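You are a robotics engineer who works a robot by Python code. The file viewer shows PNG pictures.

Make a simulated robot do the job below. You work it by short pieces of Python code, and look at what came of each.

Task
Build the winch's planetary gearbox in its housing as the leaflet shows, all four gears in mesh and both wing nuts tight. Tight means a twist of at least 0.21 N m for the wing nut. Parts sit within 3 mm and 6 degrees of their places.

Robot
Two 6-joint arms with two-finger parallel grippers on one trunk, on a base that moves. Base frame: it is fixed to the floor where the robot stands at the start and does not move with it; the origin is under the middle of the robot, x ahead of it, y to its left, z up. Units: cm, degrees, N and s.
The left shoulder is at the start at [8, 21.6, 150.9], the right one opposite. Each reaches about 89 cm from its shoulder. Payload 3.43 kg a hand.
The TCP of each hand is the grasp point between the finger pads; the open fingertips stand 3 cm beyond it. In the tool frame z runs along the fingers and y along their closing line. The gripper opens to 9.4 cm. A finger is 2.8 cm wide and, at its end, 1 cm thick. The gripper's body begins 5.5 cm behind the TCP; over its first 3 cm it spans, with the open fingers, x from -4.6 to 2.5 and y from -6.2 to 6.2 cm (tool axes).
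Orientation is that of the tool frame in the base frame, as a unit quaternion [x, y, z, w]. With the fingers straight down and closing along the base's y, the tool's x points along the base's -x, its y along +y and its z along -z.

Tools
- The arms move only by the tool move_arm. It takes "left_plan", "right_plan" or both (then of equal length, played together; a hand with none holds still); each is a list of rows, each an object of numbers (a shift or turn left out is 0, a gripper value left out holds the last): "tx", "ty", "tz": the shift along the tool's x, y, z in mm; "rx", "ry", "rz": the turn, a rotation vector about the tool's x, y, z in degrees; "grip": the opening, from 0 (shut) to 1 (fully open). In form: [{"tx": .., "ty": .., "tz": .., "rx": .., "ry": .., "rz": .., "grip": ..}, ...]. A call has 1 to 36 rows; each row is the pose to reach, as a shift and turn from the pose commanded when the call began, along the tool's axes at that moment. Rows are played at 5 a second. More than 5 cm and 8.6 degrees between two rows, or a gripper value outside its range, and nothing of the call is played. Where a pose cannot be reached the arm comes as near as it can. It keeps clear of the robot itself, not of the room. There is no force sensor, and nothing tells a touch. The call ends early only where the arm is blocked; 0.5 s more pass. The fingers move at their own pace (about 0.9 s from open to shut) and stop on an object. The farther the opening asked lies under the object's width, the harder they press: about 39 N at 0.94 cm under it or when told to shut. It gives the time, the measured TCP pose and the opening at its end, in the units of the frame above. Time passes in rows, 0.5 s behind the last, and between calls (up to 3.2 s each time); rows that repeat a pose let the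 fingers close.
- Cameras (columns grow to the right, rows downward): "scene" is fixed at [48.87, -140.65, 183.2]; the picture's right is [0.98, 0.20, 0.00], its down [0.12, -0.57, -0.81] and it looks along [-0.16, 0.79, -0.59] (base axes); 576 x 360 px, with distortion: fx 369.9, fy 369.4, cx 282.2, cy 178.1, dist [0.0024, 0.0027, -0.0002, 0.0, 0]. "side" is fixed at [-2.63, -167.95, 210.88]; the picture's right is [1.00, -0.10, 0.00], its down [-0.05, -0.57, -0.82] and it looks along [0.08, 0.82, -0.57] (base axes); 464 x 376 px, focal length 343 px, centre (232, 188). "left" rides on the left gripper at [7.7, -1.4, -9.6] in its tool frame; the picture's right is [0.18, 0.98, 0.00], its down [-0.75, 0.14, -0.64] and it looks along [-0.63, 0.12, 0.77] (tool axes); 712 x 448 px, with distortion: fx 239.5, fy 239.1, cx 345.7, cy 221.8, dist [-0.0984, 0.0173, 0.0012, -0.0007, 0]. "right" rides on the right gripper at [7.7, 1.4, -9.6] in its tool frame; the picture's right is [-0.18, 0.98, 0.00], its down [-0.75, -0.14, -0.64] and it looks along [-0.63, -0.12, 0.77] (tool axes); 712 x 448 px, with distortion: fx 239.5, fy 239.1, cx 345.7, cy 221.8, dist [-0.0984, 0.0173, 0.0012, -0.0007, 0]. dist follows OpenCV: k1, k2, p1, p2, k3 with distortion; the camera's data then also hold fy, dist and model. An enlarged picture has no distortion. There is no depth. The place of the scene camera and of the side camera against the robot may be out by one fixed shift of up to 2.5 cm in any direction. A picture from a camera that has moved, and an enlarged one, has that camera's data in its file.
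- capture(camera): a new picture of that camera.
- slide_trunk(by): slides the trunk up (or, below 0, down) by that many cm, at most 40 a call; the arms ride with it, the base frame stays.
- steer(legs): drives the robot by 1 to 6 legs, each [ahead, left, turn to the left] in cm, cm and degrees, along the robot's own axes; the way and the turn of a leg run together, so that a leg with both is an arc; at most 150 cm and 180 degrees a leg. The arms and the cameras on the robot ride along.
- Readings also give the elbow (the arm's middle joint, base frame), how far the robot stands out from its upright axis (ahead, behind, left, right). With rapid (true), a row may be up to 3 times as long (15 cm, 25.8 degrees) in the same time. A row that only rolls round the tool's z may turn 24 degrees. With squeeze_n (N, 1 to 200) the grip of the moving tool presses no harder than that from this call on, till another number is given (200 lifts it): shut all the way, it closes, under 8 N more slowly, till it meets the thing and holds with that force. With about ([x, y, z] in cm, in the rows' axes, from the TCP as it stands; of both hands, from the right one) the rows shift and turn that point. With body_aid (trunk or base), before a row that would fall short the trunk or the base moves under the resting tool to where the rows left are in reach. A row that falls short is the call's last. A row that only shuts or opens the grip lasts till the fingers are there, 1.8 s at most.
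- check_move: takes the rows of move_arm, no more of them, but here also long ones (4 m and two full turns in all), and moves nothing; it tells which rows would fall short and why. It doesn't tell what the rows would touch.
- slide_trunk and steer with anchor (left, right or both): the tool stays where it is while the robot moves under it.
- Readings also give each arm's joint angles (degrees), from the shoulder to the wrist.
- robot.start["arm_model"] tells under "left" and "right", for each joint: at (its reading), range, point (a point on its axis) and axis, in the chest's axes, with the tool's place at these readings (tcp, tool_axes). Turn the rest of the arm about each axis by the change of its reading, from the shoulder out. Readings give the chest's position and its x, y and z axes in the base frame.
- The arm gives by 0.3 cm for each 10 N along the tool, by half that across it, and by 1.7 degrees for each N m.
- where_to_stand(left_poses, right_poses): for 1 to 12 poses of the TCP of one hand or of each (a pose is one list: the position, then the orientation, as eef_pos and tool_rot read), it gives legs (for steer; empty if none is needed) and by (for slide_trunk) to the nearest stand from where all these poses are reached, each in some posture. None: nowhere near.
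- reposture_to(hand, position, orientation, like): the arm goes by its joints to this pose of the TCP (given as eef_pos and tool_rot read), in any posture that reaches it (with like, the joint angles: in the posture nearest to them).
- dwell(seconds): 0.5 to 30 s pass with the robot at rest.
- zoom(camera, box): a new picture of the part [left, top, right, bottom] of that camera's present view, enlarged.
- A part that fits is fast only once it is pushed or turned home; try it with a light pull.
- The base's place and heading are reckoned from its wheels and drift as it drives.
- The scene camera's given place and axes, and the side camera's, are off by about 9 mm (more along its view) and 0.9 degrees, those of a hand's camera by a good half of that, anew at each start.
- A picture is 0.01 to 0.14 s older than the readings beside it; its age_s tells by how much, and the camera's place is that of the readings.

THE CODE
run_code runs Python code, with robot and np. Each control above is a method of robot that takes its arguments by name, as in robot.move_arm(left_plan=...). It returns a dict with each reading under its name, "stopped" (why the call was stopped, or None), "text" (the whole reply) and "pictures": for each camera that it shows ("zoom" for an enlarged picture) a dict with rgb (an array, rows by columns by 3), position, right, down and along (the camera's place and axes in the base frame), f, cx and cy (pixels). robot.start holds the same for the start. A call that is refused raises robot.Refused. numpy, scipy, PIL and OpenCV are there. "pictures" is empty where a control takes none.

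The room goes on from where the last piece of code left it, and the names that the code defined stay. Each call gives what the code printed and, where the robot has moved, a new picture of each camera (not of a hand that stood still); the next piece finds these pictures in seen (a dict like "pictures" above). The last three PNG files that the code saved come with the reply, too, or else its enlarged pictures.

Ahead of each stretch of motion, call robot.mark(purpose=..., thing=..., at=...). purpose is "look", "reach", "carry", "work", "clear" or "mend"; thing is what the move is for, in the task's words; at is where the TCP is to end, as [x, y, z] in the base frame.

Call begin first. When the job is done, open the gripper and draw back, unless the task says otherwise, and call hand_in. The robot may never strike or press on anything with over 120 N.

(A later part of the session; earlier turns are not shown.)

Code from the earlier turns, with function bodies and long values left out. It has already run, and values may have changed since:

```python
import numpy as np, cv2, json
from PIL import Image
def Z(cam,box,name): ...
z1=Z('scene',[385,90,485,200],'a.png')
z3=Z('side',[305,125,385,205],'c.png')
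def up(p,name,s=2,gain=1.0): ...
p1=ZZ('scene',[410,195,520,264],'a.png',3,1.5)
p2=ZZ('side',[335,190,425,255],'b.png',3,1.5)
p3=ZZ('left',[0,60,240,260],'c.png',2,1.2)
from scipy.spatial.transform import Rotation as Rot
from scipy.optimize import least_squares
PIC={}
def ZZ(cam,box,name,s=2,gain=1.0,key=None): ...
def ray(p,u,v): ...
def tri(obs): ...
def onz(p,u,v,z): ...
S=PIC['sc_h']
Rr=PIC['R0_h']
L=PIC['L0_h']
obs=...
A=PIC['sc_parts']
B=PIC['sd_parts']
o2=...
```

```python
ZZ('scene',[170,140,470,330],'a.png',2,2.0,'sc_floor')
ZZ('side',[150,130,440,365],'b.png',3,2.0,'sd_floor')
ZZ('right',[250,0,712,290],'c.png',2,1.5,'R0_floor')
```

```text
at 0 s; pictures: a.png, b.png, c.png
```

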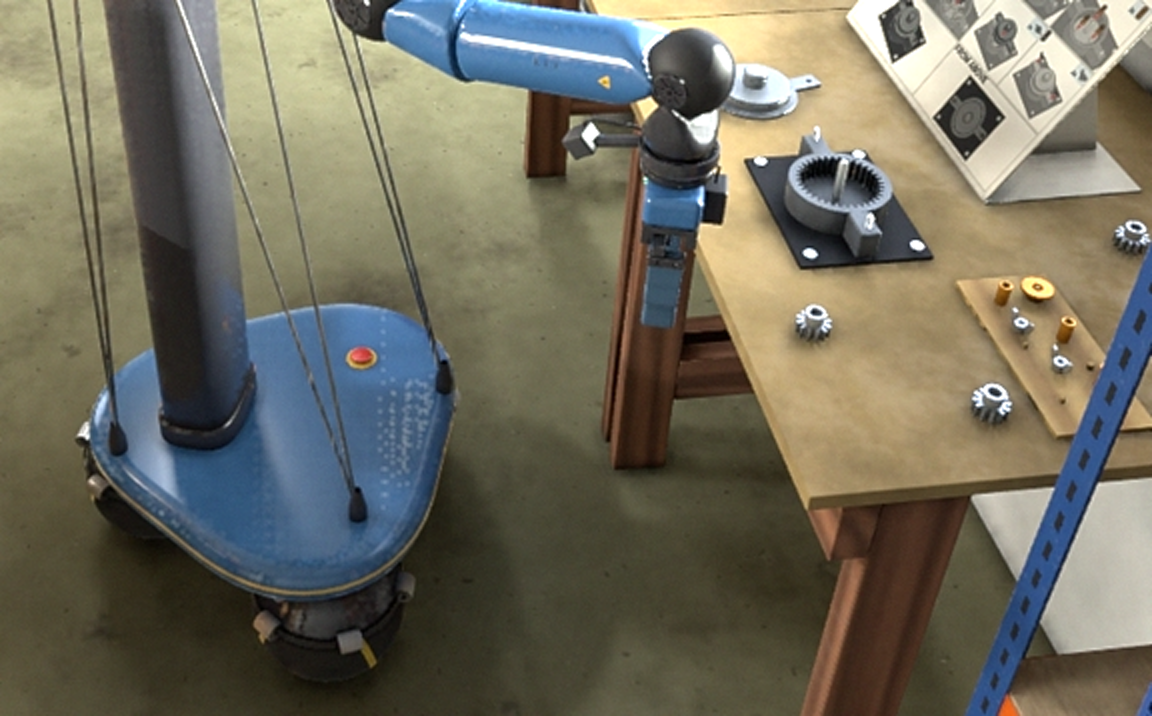

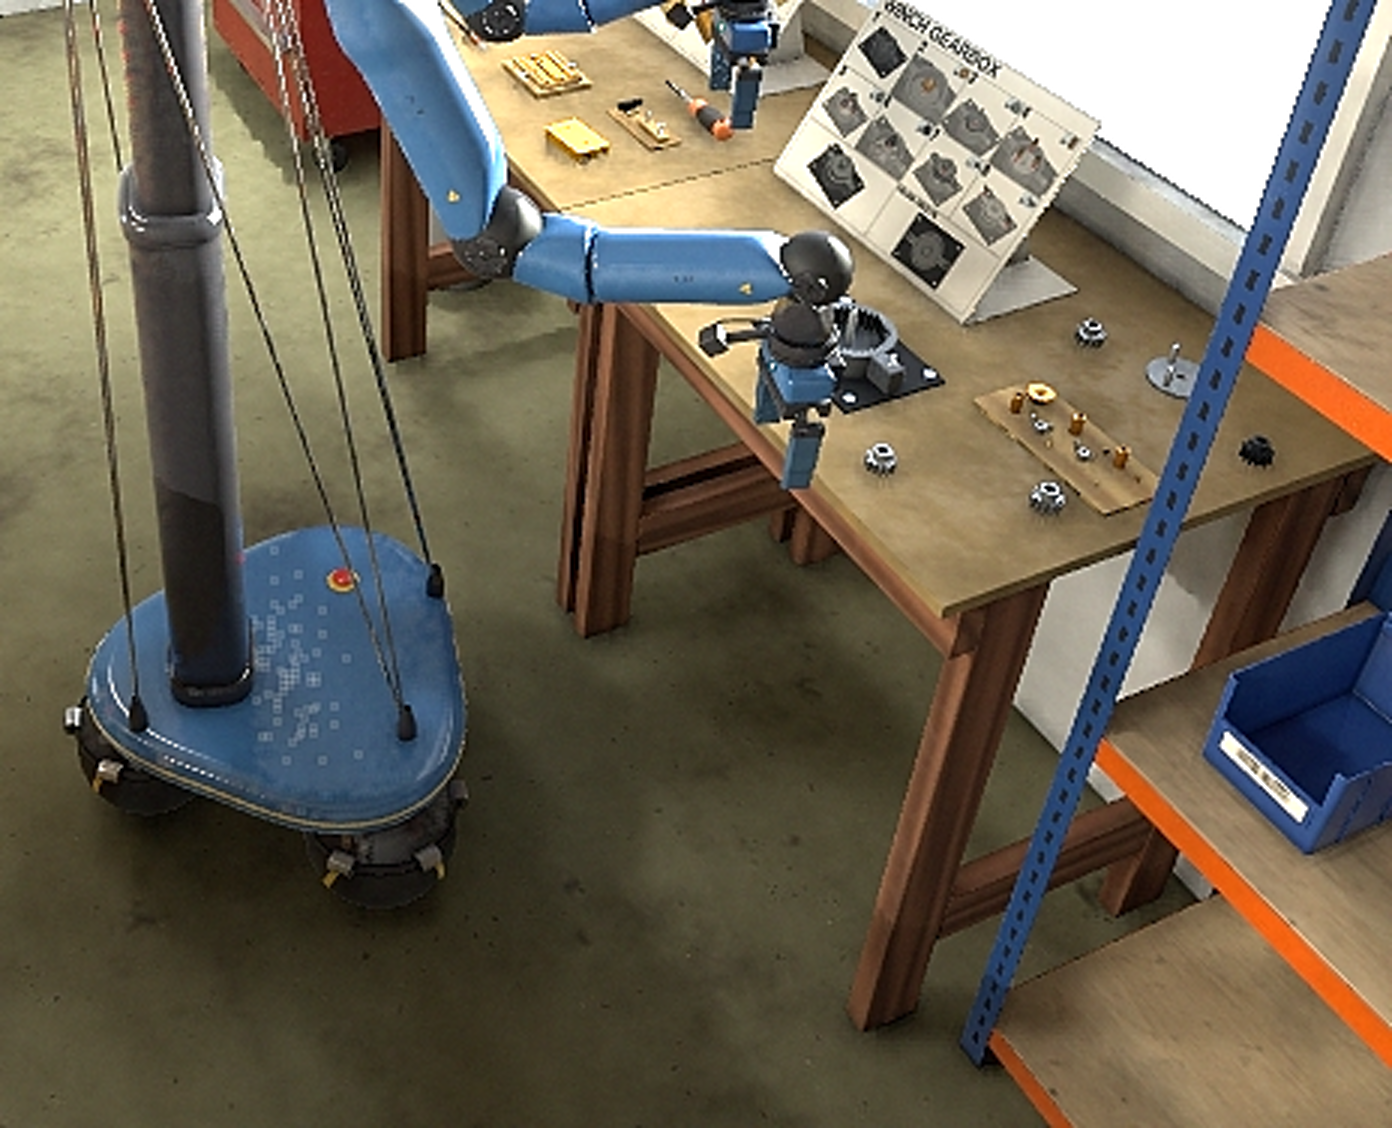

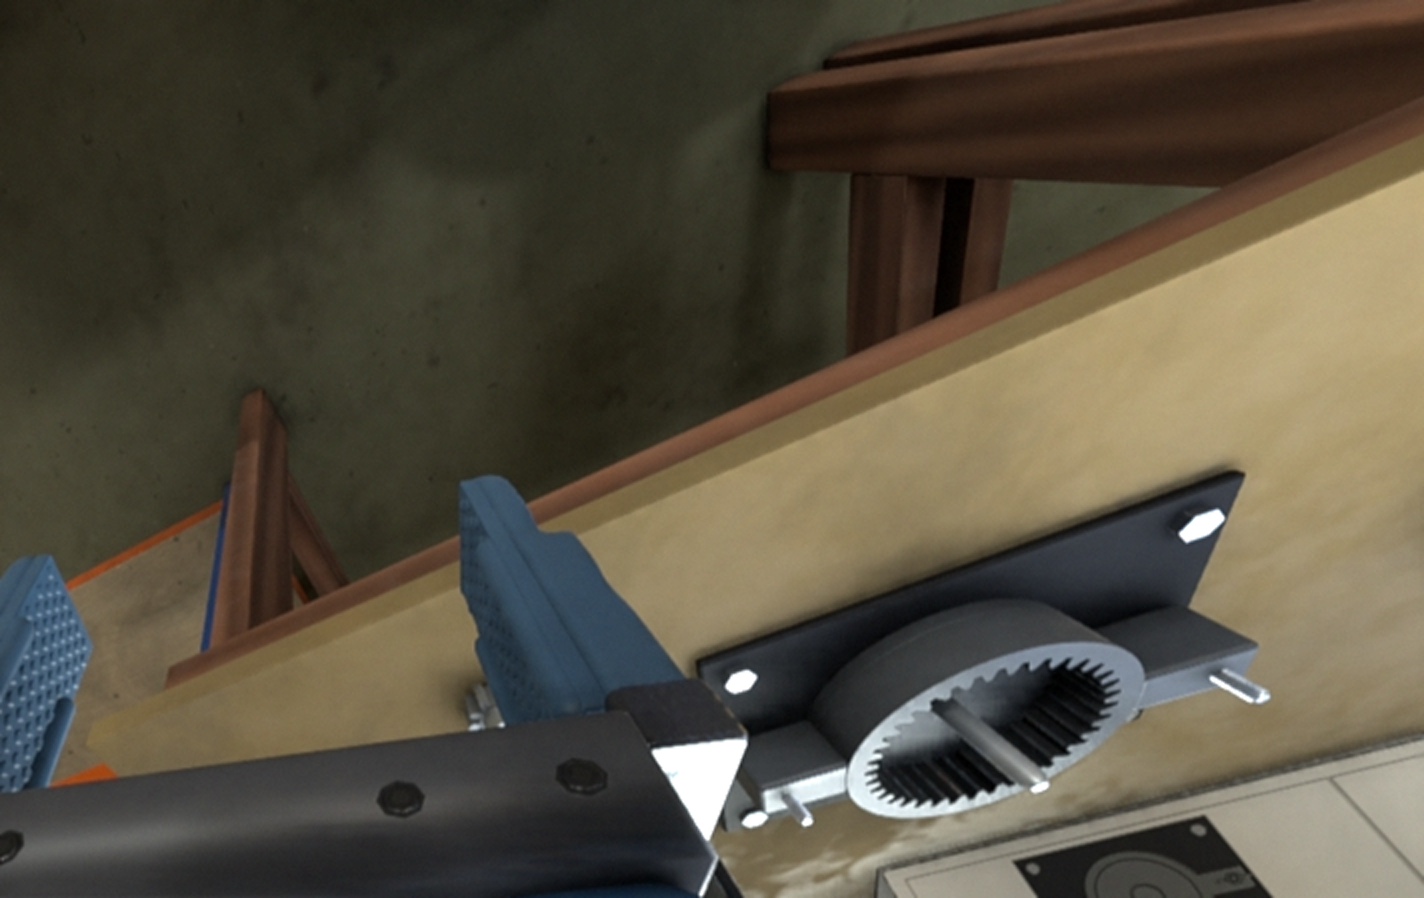

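```python
F=PIC['sd_floor'];G=PIC['sc_floor'];R0=PIC['R0_floor']
zt=85.1
print('corner',tri([(F,945,606),(G,808,497),(R0,88,745)]))
print('corner R0',onz(R0,88,745,zt),'edge',onz(R0,1400,185,zt),onz(R0,800,440,zt))
print('side edge',onz(F,945,606,zt+1),onz(F,1385,455,zt+1),onz(F,540,208,zt+1))
print('legs',onz(R0,768,92,0),onz(R0,258,390,0),onz(F,582,636,0),onz(F,865,1031,0),'rack',onz(F,975,1065,0))
print('leaflet',tri([(F,966,322),(G,986,202)]),tri([(F,775,172),(G,848,18)]),tri([(F,1076,289),(G,1140,190)]))
print('leaflet top',tri([(PIC.get('x',z3),398,146),(z1,436,159)]),tri([(z3,183,13),(z1,279,17)]))
print('wire anchors',tri([(F,405,735),(G,358,516)]),tri([(F,435,592),(G,443,388)]))
print('planet0',tri([(F,882,451),(G,815,312),(L,86,212)]))
print('lid',tri([(PIC['L0_lid'],687,569),(G,756,70)]))
print('rack shelf',tri([(F,1262,325),(PIC['sc_parts'],1215,35)]))
dq=[0,1,0,0]
def Q(yaw): return (Rot.from_euler('z',yaw,degrees=True)*Rot.from_quat(dq)).as_quat()
poses=[[70.5,-11.9,90]+list(Q(0)),[107.5,-37,89]+list(Q(0)),[105,-22,89]+list(Q(0)),[66,-32,89]+list(Q(0)),[82,-40,89]+list(Q(0)),[70.5,-11.9,104]+list(Q(0)),[107.5,-37,100]+list(Q(0))]
print(robot.where_to_stand(right_poses=poses))
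```

```text
corner (array([ 65.098, -53.964,  86.351]), array([0.464, 0.683, 0.246]))
corner R0 [ 66.512 -54.648  85.1  ] edge [51.111 -6.469 85.1  ] [ 55.987 -21.876  85.1  ]
side edge [ 65.57  -53.141  86.1  ] [124.881 -34.923  86.1  ] [36.763 27.138 86.1  ]
legs [50.153 21.451  0.   ] [ 72.856 -49.166   0.   ] [48.096 25.198 -0.   ] [ 72.808 -49.151   0.   ] rack [ 85.82  -55.211   0.   ]
leaflet (array([84.131, -9.978, 88.789]), array([0.799, 0.799])) (array([70.767, 28.206, 88.47 ]), array([0.867, 0.867])) (array([101.603,  -3.22 ,  87.994]), array([0.756, 0.756]))
leaflet top (array([ 97.947,  -5.481, 113.658]), array([0.665, 0.665])) (array([ 85.363,  35.326, 112.985]), array([0.721, 0.721]))
wire anchors (array([ 13.204, -19.224,  29.92 ]), array([1.02, 1.02])) (array([20.185,  5.747, 31.299]), array([1.161, 1.161]))
planet0 (array([ 66.008, -31.892,  88.501]), array([0.362, 0.863, 0.819]))
lid (array([59.824, 10.289, 89.384]), array([1.205, 1.205]))
rack shelf (array([ 85.277, -58.022, 124.13 ]), array([0.187, 0.187]))
{'stopped': None, 'text': 'legs: None\nby: None', 'legs': None, 'by': None, 'pictures': {}}
at 0 s; pictures: scene, side
```

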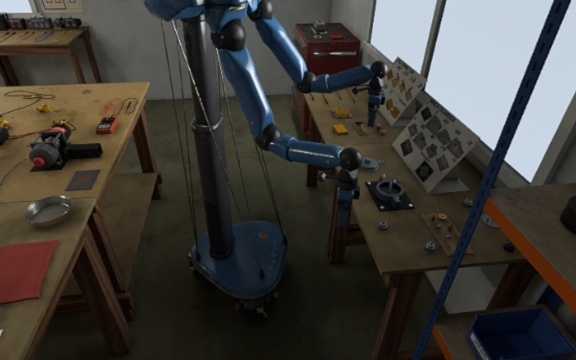

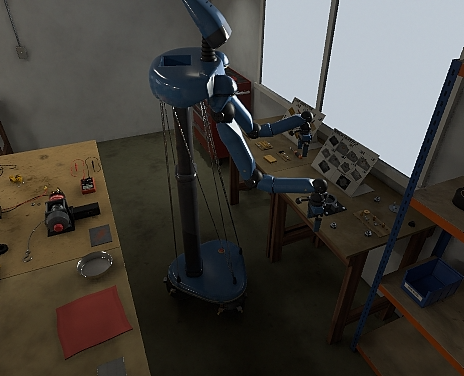

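```python
def plane(p,a,b):
    o,d1=ray(p,*a);_,d2=ray(p,*b);n=np.cross(d1,d2);n/=np.linalg.norm(n);return n,n@o
def line_at(pl1,pl2,z):
    A=np.array([pl1[0],pl2[0],[0,0,1]]);return np.linalg.solve(A,[pl1[1],pl2[1],z])
for nm,(a,b) in {'w1':(((400,700),(150,0)),((352,490),(178,0))),'w2':(((402,700),(272,0)),((354,490),(256,0))),'w3':(((431,565),(292,0)),((438,360),(346,0)))}.items():
    print(nm,[line_at(plane(F,*a),plane(G,*b),z) for z in (35,75,86,120)])
for u,v in [(465,720),(440,790),(350,832),(330,527),(400,535),(85,690)]: print(onz(F,u,v,28))
AM=robot.start['arm_model']
def FK(side,q):
    m=AM[side];T=np.eye(4);pts=[]
    for i in range(7):
        ax=np.array(m['axis'][i]);pt=np.array(m['point'][i])
        pts.append((T@np.r_[pt,1])[:3])
        if np.linalg.norm(ax)<.5: continue
        R=Rot.from_rotvec(ax/np.linalg.norm(ax)*np.radians(q[i]-m['at'][i])).as_matrix()
        M=np.eye(4);M[:3,:3]=R;M[:3,3]=pt-R@pt;T=T@M
    return (T@np.r_[m['tcp'],1])[:3],T[:3,:3]@np.array(m['tool_axes']).T,pts
def IK(side,p,R,q0=None):
    m=AM[side];idx=[0,1,3,4,5,6]
    q0=np.array(m['at'] if q0 is None else q0,float)
    lo=np.array(m['range'])[idx,0];hi=np.array(m['range'])[idx,1]
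    def f(x):
        q=np.zeros(7);q[idx]=x;pp,RR,_=FK(side,q)
        return np.r_[pp-p,20*Rot.from_matrix(RR@R.T).as_rotvec()]
    s=least_squares(f,np.clip(q0[idx],lo+.1,hi-.1),bounds=(lo,hi))
    q=np.zeros(7);q[idx]=s.x;return q,np.linalg.norm(s.fun)
def RY(yaw): return (Rot.from_euler('z',yaw,degrees=True)*Rot.from_quat([0,1,0,0])).as_matrix()
TH=17.7
nv=np.array([np.cos(np.radians(TH)),np.sin(np.radians(TH)),0]);tv=np.array([-nv[1],nv[0],0])
def W(a,b,z): return a*nv+b*tv+np.array([0,0,z])
def AB(p): return np.array([p@nv,p@tv,p[2]])
for ch in (150.8,146,141):
  print('chest',ch)
  for nm,a,b,z in [('house',63.6,-32.8,89.5),('house',63.6,-32.8,98),('washer',77.5,-48.5,90),('carrier',94.6,-52.3,89.5),('sun',92.4,-67.4,89.5),('pl0',53.6,-50.8,89.5),('look',70,-48,102)]:
    q,e=IK('right',np.array([a-29,b+31,z-ch]),RY(0));print('  ',nm,z,q.round(0),round(e,2))
```

```text
w1 [array([ 13.663, -21.97 ,  35.   ]), array([  3.813, -20.159,  75.   ]), array([  1.104, -19.661,  86.   ]), array([ -7.268, -18.122, 120.   ])]
w2 [array([ 13.098, -20.499,  35.   ]), array([  7.915, -18.258,  75.   ]), array([  6.489, -17.642,  86.   ]), array([  2.084, -15.737, 120.   ])]
w3 [array([20.136,  3.835, 35.   ]), array([12.65 ,  2.902, 75.   ]), array([10.592,  2.645, 86.   ]), array([  4.229,   1.852, 120.   ])]
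[ 21.988 -14.483  28.   ]
[ 17.079 -26.018  28.   ]
[  4.514 -31.543  28.   ]
[ 5.542 26.461 28.   ]
[16.535 23.562 28.   ]
[-31.578  -3.884  28.   ]
chest 150.8
   house 89.5 [-37.  -3.   0.  92.   0. -89.  37.] 0.0
   house 98 [ -37.   -4.    0.  108.    0. -104.   37.] 0.0
   washer 90 [ -6.   9.   0.  79.   0. -88.   6.] 0.0
   carrier 89.5 [ -0.  48.   0.  12.   0. -58.   0.] 1.73
   sun 89.5 [ 15.  48.   0.  12.   0. -58. -15.] 1.57
   pl0 89.5 [ -6. -29.   0. 112.   0. -83.   6.] 0.0
   look 102 [  -8.   -2.    0.  113.    0. -111.    8.] 0.0
chest 146
   house 89.5 [-37.  -4.   0. 101.   0. -97.  37.] 0.0
   house 98 [ -37.   -2.    0.  115.    0. -113.   37.] 0.0
   washer 90 [ -6.   8.   0.  88.   0. -96.   6.] 0.0
   carrier 89.5 [ -0.  46.   0.  25.   0. -71.   0.] 0.0
   sun 89.5 [ 15.  45.   0.  28.   0. -73. -15.] 0.0
   pl0 89.5 [ -6. -30.   0. 122.   0. -92.   6.] 0.0
   look 102 [  -8.   -2.    0.  121.    0. -115.    8.] 1.51
chest 141
   house 89.5 [ -37.   -3.    0.  110.    0. -106.   37.] 0.0
   house 98 [ -37.   -3.    0.  122.    0. -115.   37.] 2.06
   washer 90 [  -6.    9.    0.   97.    0. -105.    6.] 0.0
   carrier 89.5 [ -0.  40.   0.  46.   0. -86.   0.] 0.0
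   sun 89.5 [ 15.  39.   0.  48.   0. -87. -15.] 0.0
   pl0 89.5 [  -6.  -30.    0.  131.    0. -100.    6.] 0.0
   look 102 [  -8.   -3.    0.  128.    0. -115.    8.] 4.22
at 0 s; pictures: none, as the robot has not moved
```

```python
from scipy.spatial.transform import Slerp
CMD={};LAST={}
def sync(r,sides=('left','right')):
    for s in sides:
        CMD[s]=[np.array(r[s+'_eef_pos'],float),Rot.from_quat(r[s+'_tool_rot']).as_matrix()]
def meas(r,s): return np.array(r[s+'_eef_pos'],float),Rot.from_quat(r[s+'_tool_rot']).as_matrix()
def yaw_of(R): return np.degrees(np.arctan2(-R[0,1],R[1,1]))
def rows_from(side,poses):
    p0,R0=CMD[side];rows=[]
    for p,R,g in poses:
        t=R0.T@(p-p0)*10;rv=np.degrees(Rot.from_matrix(R0.T@R).as_rotvec())
        d=dict(tx=float(t[0]),ty=float(t[1]),tz=float(t[2]),rx=float(rv[0]),ry=float(rv[1]),rz=float(rv[2]))
        if g is not None: d['grip']=float(g)
        rows.append(d)
    return rows
def path(side,wps,v=3.5,w=7.0,n=None,blend=2.0,start=None):
    """wps: list of (p,R,grip); rounded corners, eased ends. v: cm a row, w: deg a row"""
    p0,R0=start or CMD[side]
    P=[p0]+[np.array(x[0],float) for x in wps];Rs=Rot.from_matrix([R0]+[x[1] for x in wps])
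    T=[0]
    for i in range(len(wps)):
        T.append(T[-1]+max(np.linalg.norm(P[i+1]-P[i])/v,np.degrees((Rs[i].inv()*Rs[i+1]).magnitude())/w,1e-3))
    T=np.array(T);tot=T[-1];P=np.array(P);sl=Slerp(T,Rs)
    if n is None: n=int(np.ceil(tot*1.25+1))
    u=np.arange(1,n+1)/n;a=0.2
    s=np.where(u<a,u*u/(2*a),np.where(u>1-a,1-a-(1-u)**2/(2*a),u-a/2))/(1-a)*tot
    out=[];h=blend/v
    for t in s:
        t=min(t,tot);hh=min(h,t,tot-t);ts=np.linspace(t-hh,t+hh,9)
        p=np.array([np.interp(ts,T,P[:,k]).mean() for k in range(3)])
        i=min(max(np.searchsorted(T,t)-1,0),len(wps)-1)
        out.append((p,sl([t])[0].as_matrix(),wps[i][2]))
    return out
def report(r,sides):
    for s in sides:
        p,R=meas(r,s);e=np.degrees(Rot.from_matrix(R@CMD[s][1].T).as_rotvec())
        print(s,'t',r['t'],'ab',AB(p).round(2),'yaw',round(yaw_of(R)-TH,2),'err',AB(p-CMD[s][0]).round(2),e.round(2),'grip',r[s+'_grip_width'],'q',r[s+'_joint angles'],'chest',r['chest position'][2],'stop',r['stopped'])
def play(right=None,left=None,**kw):
    global LAST
    a={}
    if right is not None: a['right_plan']=rows_from('right',right)
    if left is not None: a['left_plan']=rows_from('left',left)
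    r=robot.move_arm(**a,**kw);LAST=r
    sides=[s for s,x in (('right',right),('left',left)) if x is not None]
    for s,x in (('right',right),('left',left)):
        if x is not None: CMD[s]=[np.array(x[-1][0]),np.array(x[-1][1])]
    report(r,sides)
    if r['stopped']: print(r['text'])
    return r
sync(robot.start)
robot.mark(purpose='reach',thing='stand at the gearbox housing, for the washer',at=list(W(60,-42,102)))
r=play(right=path('right',[([31,-11,102],RY(0),None)],n=14),left=path('left',[([29,24,103],RY(0),None)],n=14))
r=robot.steer(legs=[[20,-17,17.6]]);print(r['text'])
x,y,h=r['robot x, y, heading'];d=W(29,-31,0)-np.array([x,y,0]);hh=np.radians(h)
leg=[d[0]*np.cos(hh)+d[1]*np.sin(hh),-d[0]*np.sin(hh)+d[1]*np.cos(hh),TH-h];print(leg)
r=robot.steer(legs=[[float(v) for v in leg]]);print(r['text']);LAST=r
sync(r);report(r,['left','right'])
```

```text
right t 1.7 ab [ 35.15 -49.61 100.26] yaw -17.59 err [  8.96 -29.7   -1.74] [-0.11  0.    0.11] grip 9.4 q [20.4, 12.8, 0.0, 91.8, 0.0, -104.6, -20.4] chest 150.87 stop None
left t 1.7 ab [ 58.99  -2.   109.32] yaw -17.81 err [ 24.07 -16.05   6.32] [ 0.   -0.23 -0.11] grip 9.39 q [-6.7, 25.5, 0.0, 89.8, 0.0, -115.2, 6.6] chest 150.87 stop None
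t: 4.4
left_eef_pos: [71.7, 18.58, 109.36]
left_tool_rot: [-0.152, 0.988, -0.001, 0.001]
left_grip_width: 9.39
left_joint angles: [-6.6, 25.5, 0.0, 89.9, 0.0, -115.2, 6.6]
left_elbow: [42.24, 13.07, 119.48]
right_eef_pos: [79.52, -33.89, 100.39]
right_tool_rot: [-0.153, 0.988, 0.0, 0.0]
right_grip_width: 9.4
right_joint angles: [20.4, 12.8, 0.0, 91.9, 0.0, -104.7, -20.4]
right_elbow: [48.11, -32.6, 116.56]
trunk travel left (down, up): [-84.0, 0.0]
robot x, y, heading: [22.1, -13.73, 17.2]
stands out: [61.4, 35.7, 37.1, 42.8]
chest position: [22.06, -13.61, 150.95]
chest axes: [[0.9534, 0.3016, 0.0012], [-0.3016, 0.9534, -0.0007], [-0.0014, 0.0003, 1.0]]
[np.float64(12.217838093511524), np.float64(-11.094630267623256), 0.5]
t: 6.4
left_eef_pos: [86.17, 12.5, 109.47]
left_tool_rot: [-0.158, 0.987, -0.001, 0.002]
left_grip_width: 9.39
left_joint angles: [-6.6, 25.5, 0.0, 89.9, 0.0, -115.2, 6.6]
left_elbow: [56.75, 6.46, 119.74]
right_eef_pos: [94.61, -39.98, 100.34]
right_tool_rot: [-0.159, 0.987, 0.0, 0.001]
right_grip_width: 9.4
right_joint angles: [20.4, 12.8, 0.0, 91.9, 0.0, -104.7, -20.4]
right_elbow: [63.04, -39.03, 115.97]
trunk travel left (down, up): [-84.0, 0.0]
robot x, y, heading: [37.32, -20.55, 18.3]
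stands out: [61.3, 39.7, 33.8, 42.7]
chest position: [36.9, -20.24, 150.81]
chest axes: [[0.9501, 0.312, 0.0019], [-0.312, 0.9501, -0.0017], [-0.0024, 0.001, 1.0]]
left t 6.4 ab [ 85.89 -14.29 109.47] yaw 0.49 err [0. 0. 0.] [0. 0. 0.] grip 9.39 q [-6.6, 25.5, 0.0, 89.9, 0.0, -115.2, 6.6] chest 150.81 stop None
right t 6.4 ab [ 77.98 -66.85 100.34] yaw 0.6 err [0. 0. 0.] [0. 0. 0.] grip 9.4 q [20.4, 12.8, 0.0, 91.9, 0.0, -104.7, -20.4] chest 150.81 stop None
at 6 s; pictures: scene, right, left, side
```

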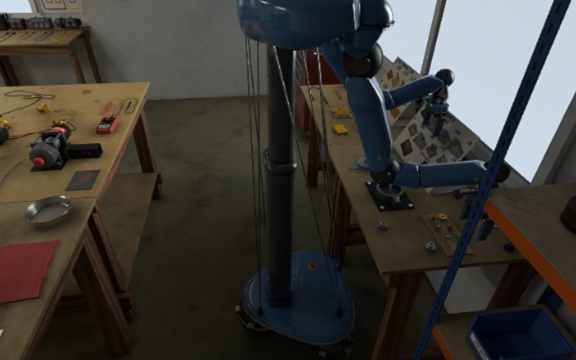

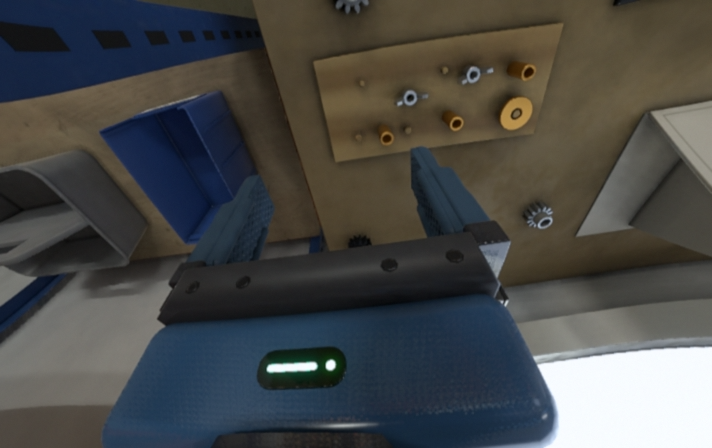

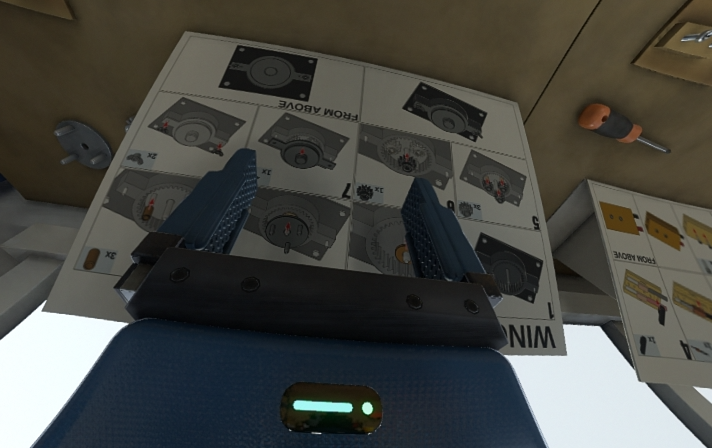

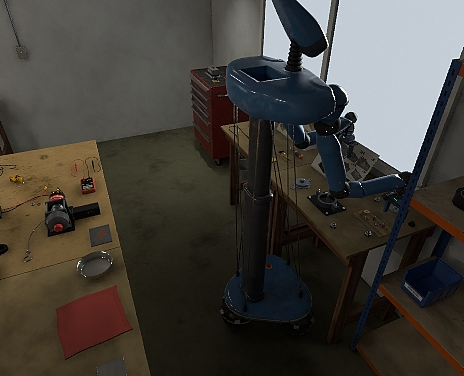

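```python
def rot180(name):
    Image.open(name).rotate(180).save(name)
ZZ('left',[90,70,370,240],'a.png',2,1.6);rot180('a.png')
ZZ('left',[330,100,570,290],'b.png',2,1.6);rot180('b.png')
pa=robot.zoom(camera='scene',box=[385,90,485,200])['pictures']['zoom']
Image.fromarray(np.clip(np.vstack([z1['rgb'],pa['rgb']])*1.6,0,255).astype(np.uint8)).save('c.png')
```

```text
at 6 s; pictures: a.png, b.png, c.png
```

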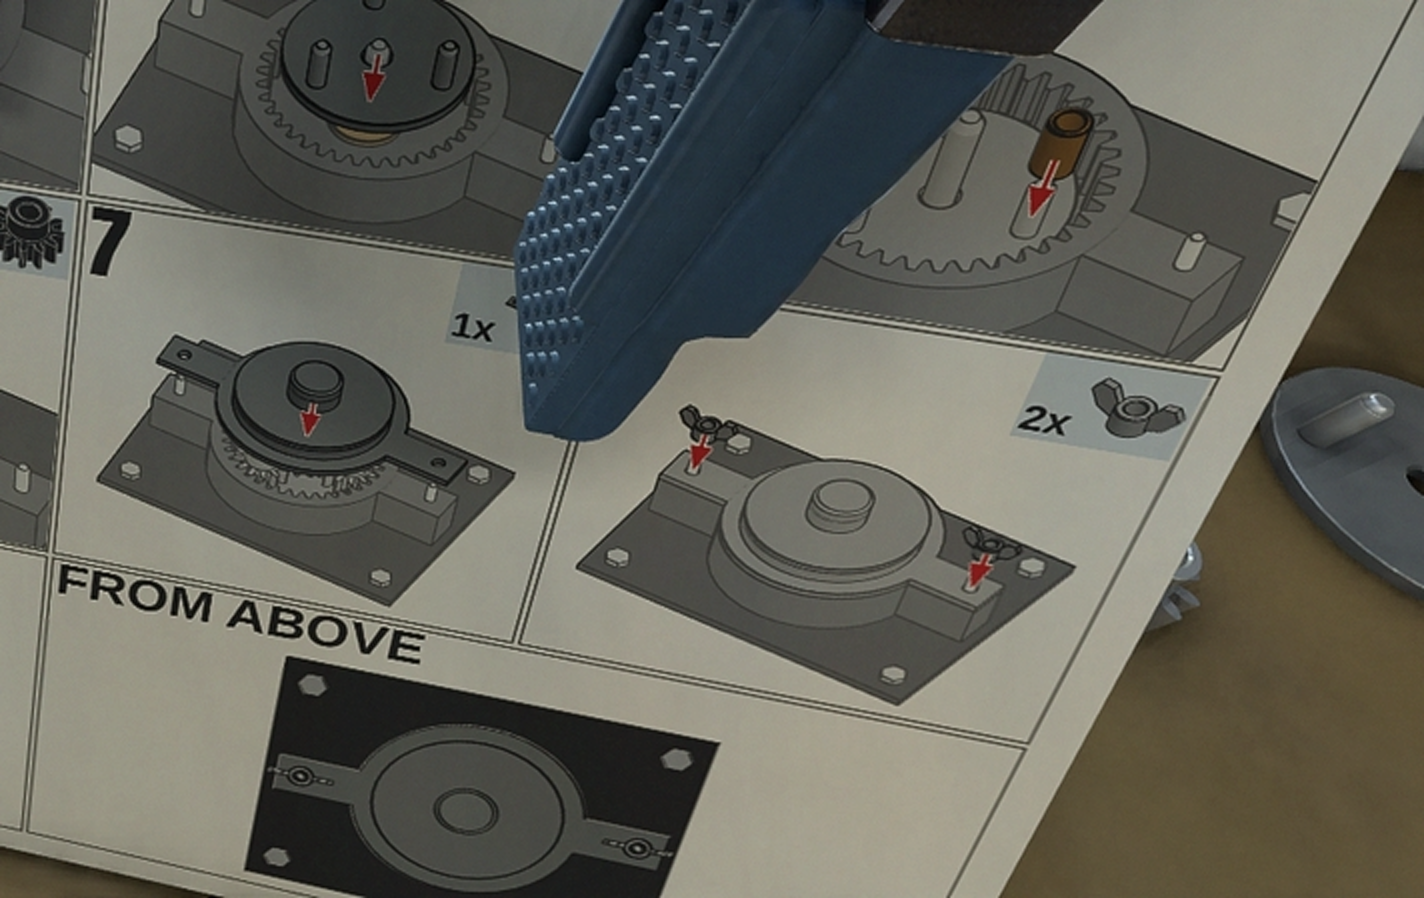

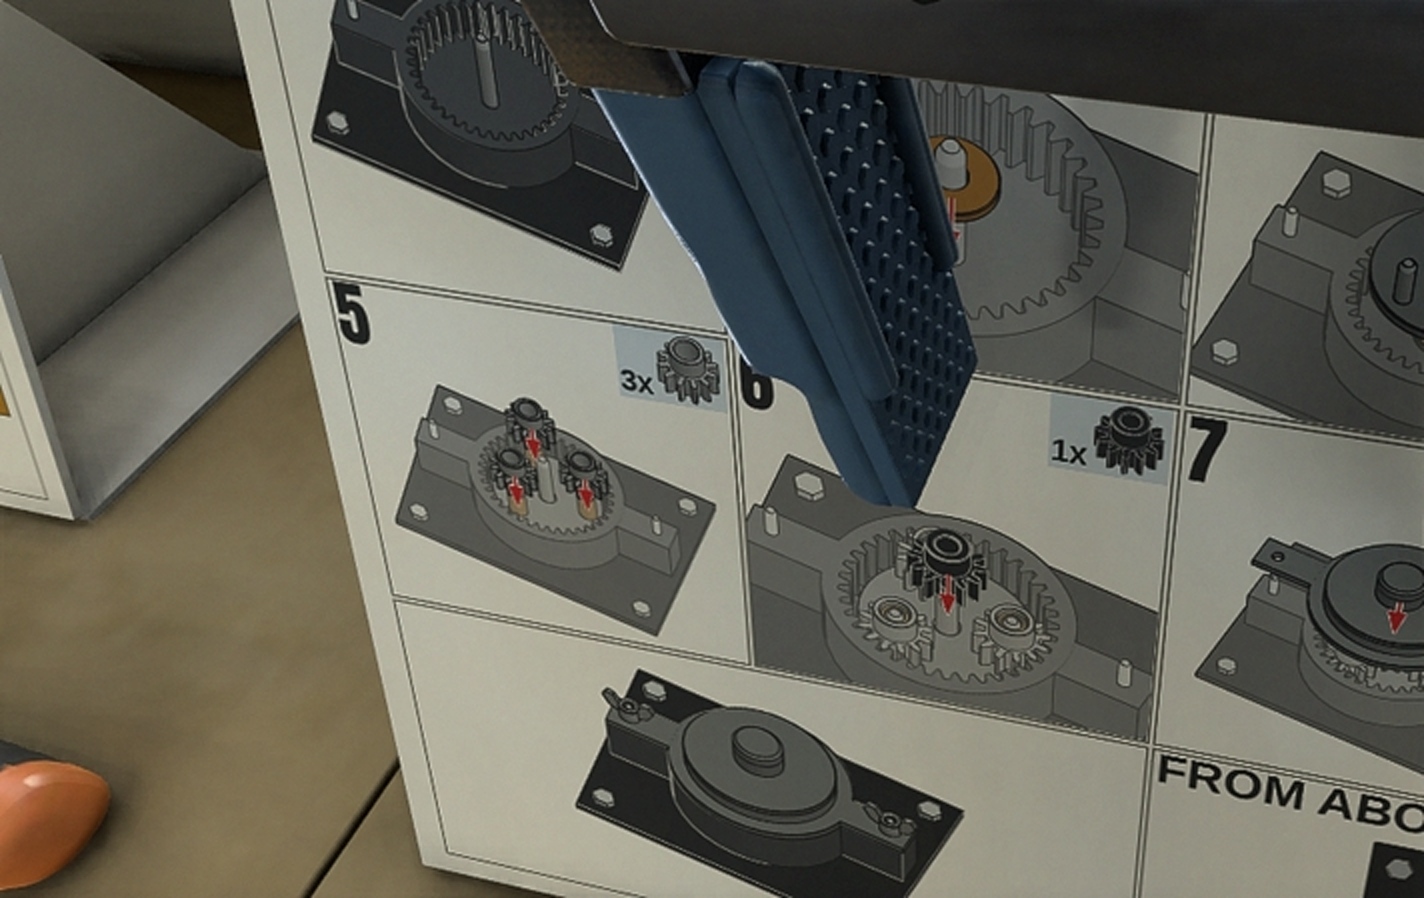

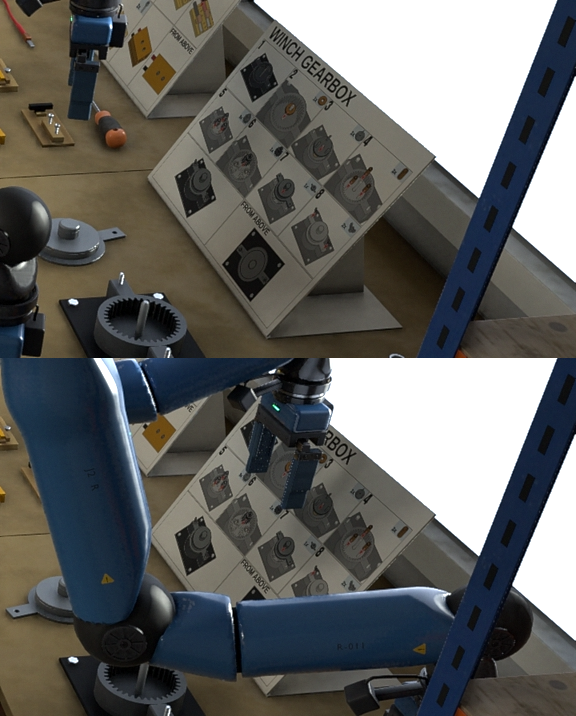

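```python
ZZ('right',[430,30,560,140],'a.png',2,1.2,'R1_w')
ZZ('right',[345,60,475,150],'b.png',2,1.2,'R1_b')
ZZ('right',[170,120,520,290],'c.png',2,1.5,'R1_f')
PIC['R1_pf']=dict(robot.zoom(camera='right',box=[490,180,590,250])['pictures']['zoom'],cam='right',s=2)
PIC['L1_car']=dict(robot.zoom(camera='left',box=[30,105,150,185])['pictures']['zoom'],cam='left',s=2)
for k in ['R1_w','R1_b','R1_f']: print({a:b for a,b in PIC[k].items() if a!='rgb'})
print(LAST['right_eef_pos'],LAST['right_tool_rot'])
r=robot.capture(camera='right');print(r['text'],{a:b for a,b in r['pictures']['right'].items() if a!='rgb'})
```

```text
{'position': array([ 86.81, -41.11, 110.02]), 'right': array([-0.132,  0.991,  0.001]), 'down': array([0.759, 0.1  , 0.643]), 'along': array([ 0.638,  0.085, -0.766]), 'f': 785.0, 'cx': -189.6, 'cy': 724.6, 'age_s': 0.08, 's': 2, 'cam': 'right'}
{'position': array([ 86.81, -41.11, 110.02]), 'right': array([-0.132,  0.991,  0.001]), 'down': array([0.759, 0.1  , 0.643]), 'along': array([ 0.638,  0.085, -0.766]), 'f': 1043.7, 'cx': 52.1, 'cy': 765.6, 'age_s': 0.08, 's': 2, 'cam': 'right'}
{'position': array([ 86.81, -41.11, 110.02]), 'right': array([-0.132,  0.991,  0.001]), 'down': array([0.759, 0.1  , 0.643]), 'along': array([ 0.638,  0.085, -0.766]), 'f': 452.6, 'cx': 356.7, 'cy': 260.0, 'age_s': 0.08, 's': 2, 'cam': 'right'}
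[94.61, -39.98, 100.34] [-0.159, 0.987, 0.0, 0.001]
taken {'position': array([ 86.81, -41.11, 110.02]), 'right': array([-0.132,  0.991,  0.001]), 'down': array([0.759, 0.1  , 0.643]), 'along': array([ 0.638,  0.085, -0.766]), 'f': 239.5, 'cx': 345.7, 'cy': 221.8, 'fy': 239.1, 'dist': array([-0.098,  0.017,  0.001, -0.001,  0.   ]), 'model': 'radial', 'age_s': 0.08}
at 6 s; pictures: a.png, b.png, c.png
```

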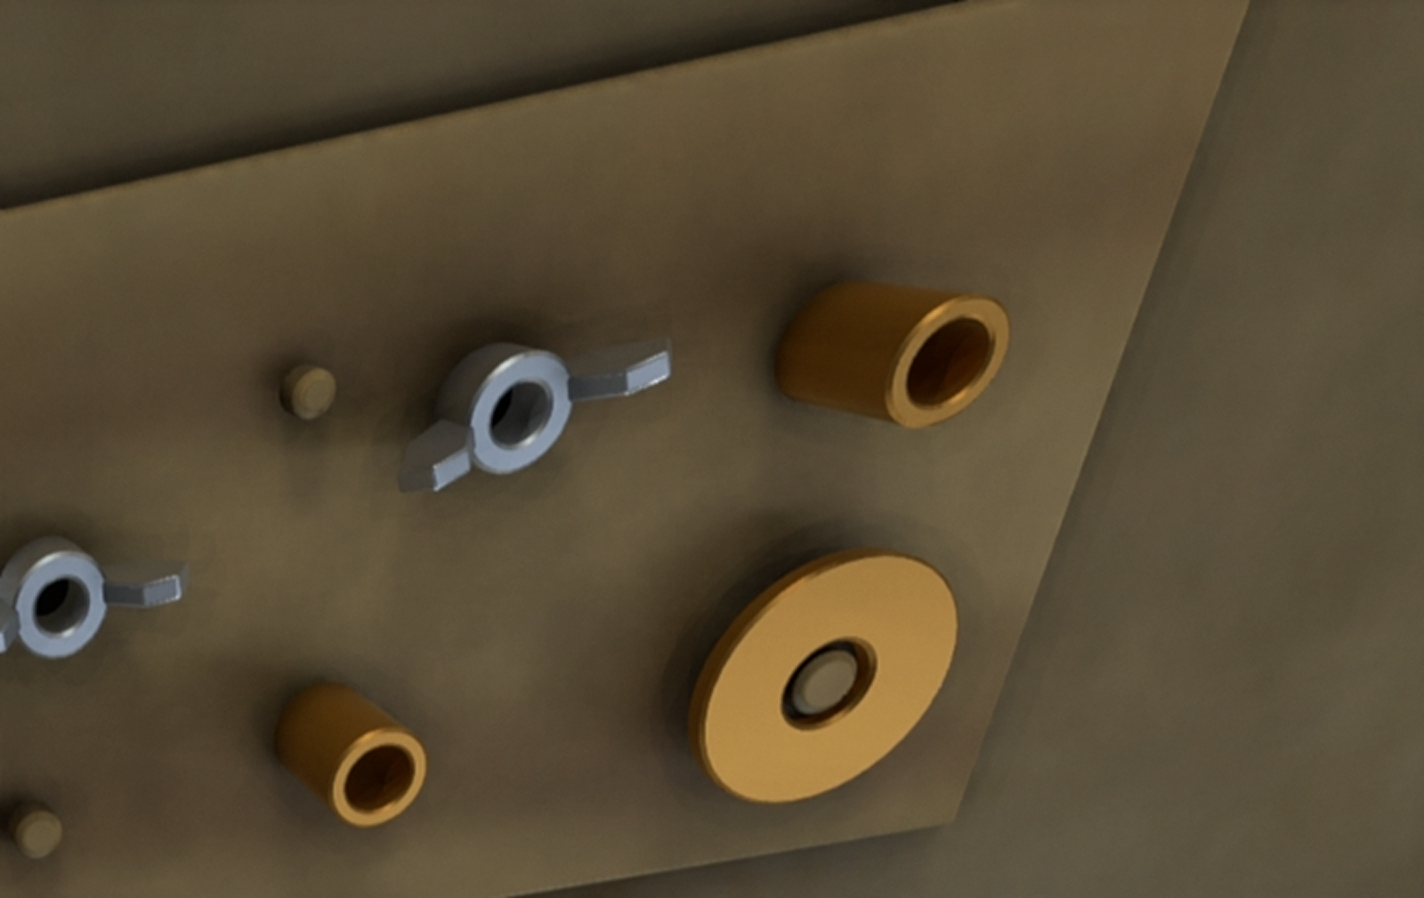

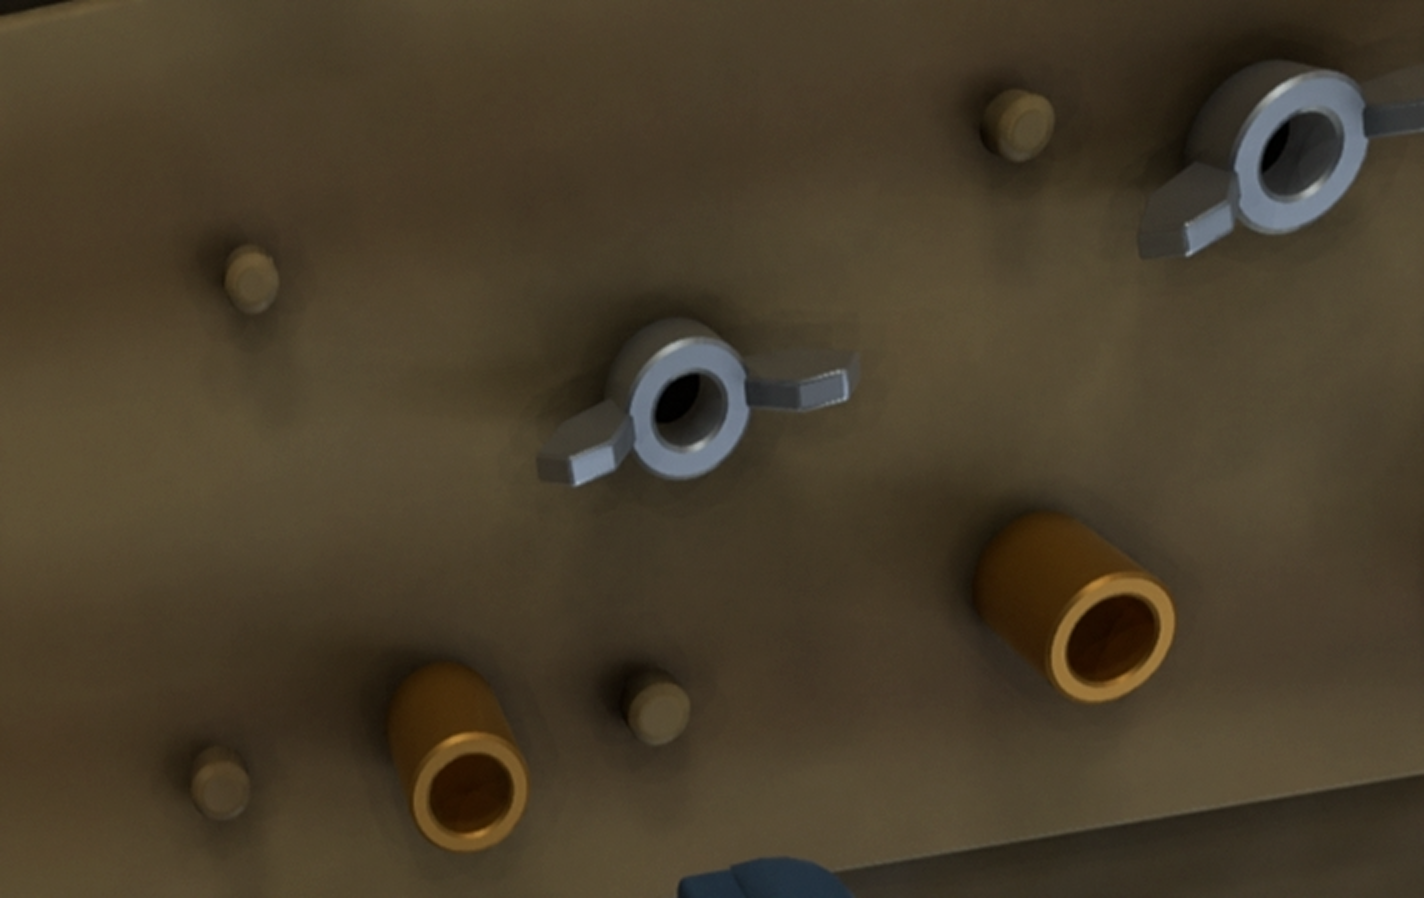

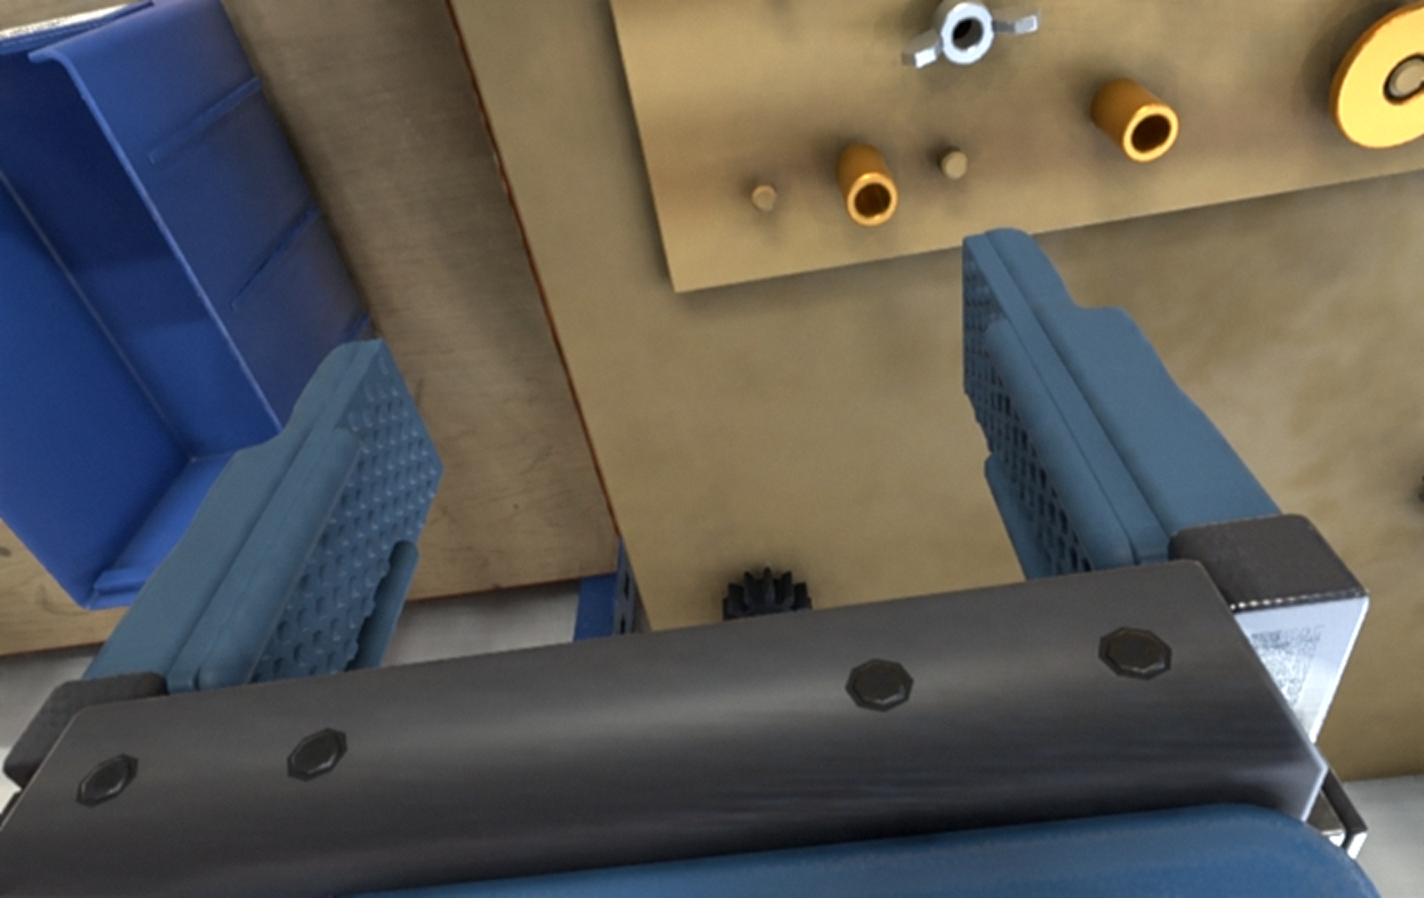

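```python
from scipy.ndimage import map_coordinates, gaussian_filter
MW=np.array([nv,tv,[0,0,1]])   # world -> bench frame (a,b,z)
CAL={'right':np.zeros(6),'left':np.zeros(6),'scene':np.zeros(6),'side':np.zeros(6)}
def campose(p,cal=None):
    c=CAL[p['cam']] if cal is None else cal
    Rc=MW@np.array([p['right'],p['down'],p['along']]).T
    U,_,Vt=np.linalg.svd(Rc);Rc=U@Vt
    o=MW@np.array(p['position'])+Rc@c[:3]+p.get('dp',0)
    Rc=Rc@Rot.from_rotvec(np.radians(c[3:])).as_matrix()
    if 'dr' in p: Rc=Rot.from_rotvec(np.radians(p['dr'])).as_matrix()@Rc
    return o,Rc
def proj(p,X,cal=None):
    o,Rc=campose(p,cal);Y=(np.asarray(X,float)-o)@Rc
    x=Y[...,0]/Y[...,2];y=Y[...,1]/Y[...,2]
    if 'dist' in p:
        k1,k2,p1_,p2_,k3=p['dist'];r2=x*x+y*y;g=1+k1*r2+k2*r2*r2
        x,y=x*g+2*p1_*x*y+p2_*(r2+2*x*x),y*g+p1_*(r2+2*y*y)+2*p2_*x*y
    return np.stack([p['f']*x+p['cx'],p.get('fy',p['f'])*y+p['cy']],-1)
def rayb(p,u,v,s=None,cal=None):
    s=p.get('s',1) if s is None else s
    u=(u+.5)/s-.5;v=(v+.5)/s-.5;o,Rc=campose(p,cal)
    if 'dist' in p:
        K=np.array([[p['f'],0,p['cx']],[0,p['fy'],p['cy']],[0,0,1]])
        x,y=cv2.undistortPointsIter(np.array([[[u,v]]],float),K,np.array(p['dist'],float),None,None,(3,100,1e-10))[0,0]
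    else: x=(u-p['cx'])/p['f'];y=(v-p['cy'])/p['f']
    d=Rc@np.array([x,y,1]);return o,d/np.linalg.norm(d)
def atz(p,u,v,z,s=None):
    o,d=rayb(p,u,v,s);return o+d*(z-o[2])/d[2]
def trib(obs):
    A=np.zeros((3,3));b=np.zeros(3);rs=[]
    for x in obs:
        o,d=rayb(*x);M=np.eye(3)-np.outer(d,d);A+=M;b+=M@o;rs.append((o,M))
    X=np.linalg.solve(A,b);return X,np.array([np.linalg.norm(M@(X-o)) for o,M in rs])
def topdown(p,c,half,n=700):
    g=np.linspace(half,-half,n);A_,B_=np.meshgrid(c[0]+g,c[1]+g,indexing='ij')
    uv=proj(p,np.stack([A_,B_,np.full_like(A_,c[2])],-1)).astype(np.float32)
    return cv2.remap(p['rgb'],uv[...,0],uv[...,1],cv2.INTER_CUBIC)
def full(cam):
    p=dict(robot.capture(camera=cam)['pictures'][cam]);p['cam']=cam;return p
def zat(cam,X,rad,key=None,name=None,s=2,gain=1.2,base=None):
    p0=base or full(cam);X=np.array(X,float)
    pts=X+rad*np.vstack([np.eye(3),-np.eye(3)]);uv=proj(p0,pts);H,Wd=p0['rgb'].shape[:2]
    lo=np.maximum(uv.min(0),0);hi=np.minimum(uv.max(0),[Wd,H])
    p=dict(robot.zoom(camera=cam,box=[int(lo[0]),int(lo[1]),int(np.ceil(hi[0])),int(np.ceil(hi[1]))])['pictures']['zoom']);p['cam']=cam;p['s']=s
    p['cmd']=[x.copy() for x in CMD[cam]] if cam in CMD else None
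    if key: PIC[key]=p
    if name: up(p,name,s,gain)
    return p
L['cam']='left'
print('washer',trib([(PIC['R1_w'],829,683),(L,760,777)]))
print('bush1',trib([(PIC['R1_w'],950,362),(L,670,730)]))
print('bush2',trib([(PIC['R1_w'],379,777),(L,621,801)]))
print('bush3',trib([(PIC['R1_b'],470,793),(L,505,821)]))
p=PIC['R1_f'];pe,Re=meas(LAST,'right')
for u,v in [(963,239),(964,392),(383,338),(442,470)]:
    o,d=ray(p,u,v);o=Re.T@(o-pe);d=Re.T@d;print(o,o+d*(3-o[2])/d[2])
def RB(yaw,tilt=0): return Rot.from_euler('z',TH+yaw,degrees=True).as_matrix()@Rot.from_euler('y',-tilt,degrees=True).as_matrix()@RY(0)
lp=path('left',[(W(76,-12.5,104.3),RB(0),None),(W(58,-7,102.5),RB(0),None)],n=12)
rp=path('right',[(W(77.3,-48.6,96),RB(0),0.5)],n=12)
c=robot.check_move(left_plan=rows_from('left',lp),right_plan=rows_from('right',rp));print(c)
```

```text
washer (array([ 78.754, -50.401,  87.013]), array([0.007, 0.007]))
bush1 (array([ 74.897, -50.786,  88.041]), array([0.03, 0.03]))
bush2 (array([ 78.56 , -56.68 ,  88.054]), array([0.012, 0.012]))
bush3 (array([ 78.961, -63.188,  88.192]), array([0.02, 0.02]))
[ 7.741  1.374 -9.696] [1.859 3.949 3.   ]
[ 7.741  1.374 -9.696] [-0.773  3.932  3.   ]
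[ 7.741  1.374 -9.696] [ 1.925 -4.987  3.   ]
[ 7.741  1.374 -9.696] [-0.683 -5.047  3.   ]
{'stopped': None, 'text': 'every row is in reach', 'every row is in reach': '', 'pictures': {}}
at 6 s; pictures: scene, side
```

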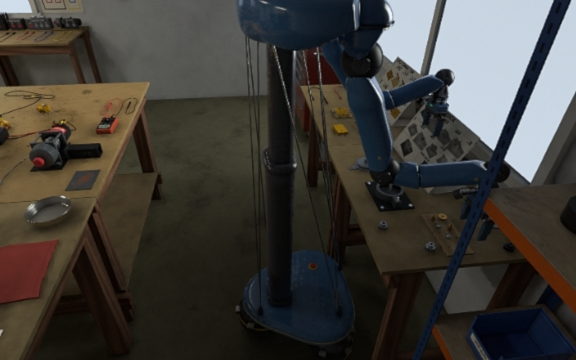

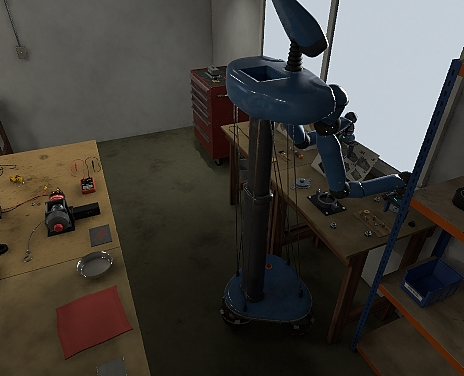

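```python
_play=play
def play(right=None,left=None,check=True,**kw):
    if check:
        a={}
        if right is not None: a['right_plan']=rows_from('right',right)
        if left is not None: a['left_plan']=rows_from('left',left)
        c=robot.check_move(**a)
        if 'every row is in reach' not in c['text']: raise RuntimeError(c['text'])
    r=_play(right=right,left=left,**kw)
    for s,x in (('right',right),('left',left)):
        if x is not None and np.linalg.norm(meas(r,s)[0]-CMD[s][0])>1.2:
            print(r['text']);raise RuntimeError('fell short')
    return r
def tag(p,r=None):
    r=r or LAST;p['tool']=meas(r,p['cam']);p['t']=r['t'];p['gw']=r[p['cam']+'_grip_width'];return p
for k in ['R1_w','R1_b','R1_f','R1_pf','L1_car']: tag(PIC[k])
lp=path('left',[(W(76,-12.5,104.3),RB(0),None),(W(58,-7,103),RB(0),None)],n=12)
rp=path('right',[(W(78.6,-49.8,100.3),RB(0),0.5)],n=12)
robot.mark(purpose='reach',thing='washer',at=list(W(78.6,-49.8,96)))
r=play(right=rp,left=lp)
b=full('right')
tag(zat('right',[77,-52,87.3],4.5,'R2_w',base=b));tag(zat('right',[77,-60,87.3],4.5,'R2_b',base=b))
tag(zat('left',[64,-34,89],9,'L2_h'))
z0=r['chest position'][2]
r=robot.slide_trunk(by=-4.3);LAST=r
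for s in CMD: CMD[s][0]=CMD[s][0]+np.array([0,0,-4.3])
report(r,['left','right'])
b=full('right')
tag(zat('right',[77,-52,87.3],4.5,'R3_w','a.png',base=b));tag(zat('right',[77,-60,87.3],4.5,'R3_b','b.png',base=b))
tag(zat('left',[64,-34,89],9,'L3_h','c.png'))
```

```text
right t 9.1 ab [ 78.78 -50.02 100.22] yaw -0.09 err [ 0.18 -0.22 -0.08] [-0.36  0.06 -0.09] grip 4.64 q [-2.9, 9.9, 0.0, 95.6, -0.3, -105.6, 3.3] chest 150.76 stop None
left t 9.1 ab [ 58.2   -7.18 103.08] yaw 0.02 err [ 0.2  -0.18  0.08] [-0.11 -0.02  0.02] grip 9.39 q [5.2, -21.4, 0.0, 132.1, 0.0, -110.9, -5.8] chest 150.76 stop None
left t 10.3 ab [58.22 -7.13 98.67] yaw 0.02 err [ 0.22 -0.13 -0.03] [-0.13  0.1   0.02] grip 9.39 q [5.1, -21.4, 0.0, 132.0, 0.0, -110.8, -5.7] chest 146.64 stop None
right t 10.3 ab [ 78.92 -50.03  95.91] yaw -0.09 err [ 0.32 -0.23 -0.09] [-0.24  0.08 -0.09] grip 4.64 q [-2.8, 9.9, 0.0, 95.5, -0.2, -105.4, 3.3] chest 146.64 stop None
at 10 s; pictures: scene, right, left, side, a.png, b.png, c.png
```

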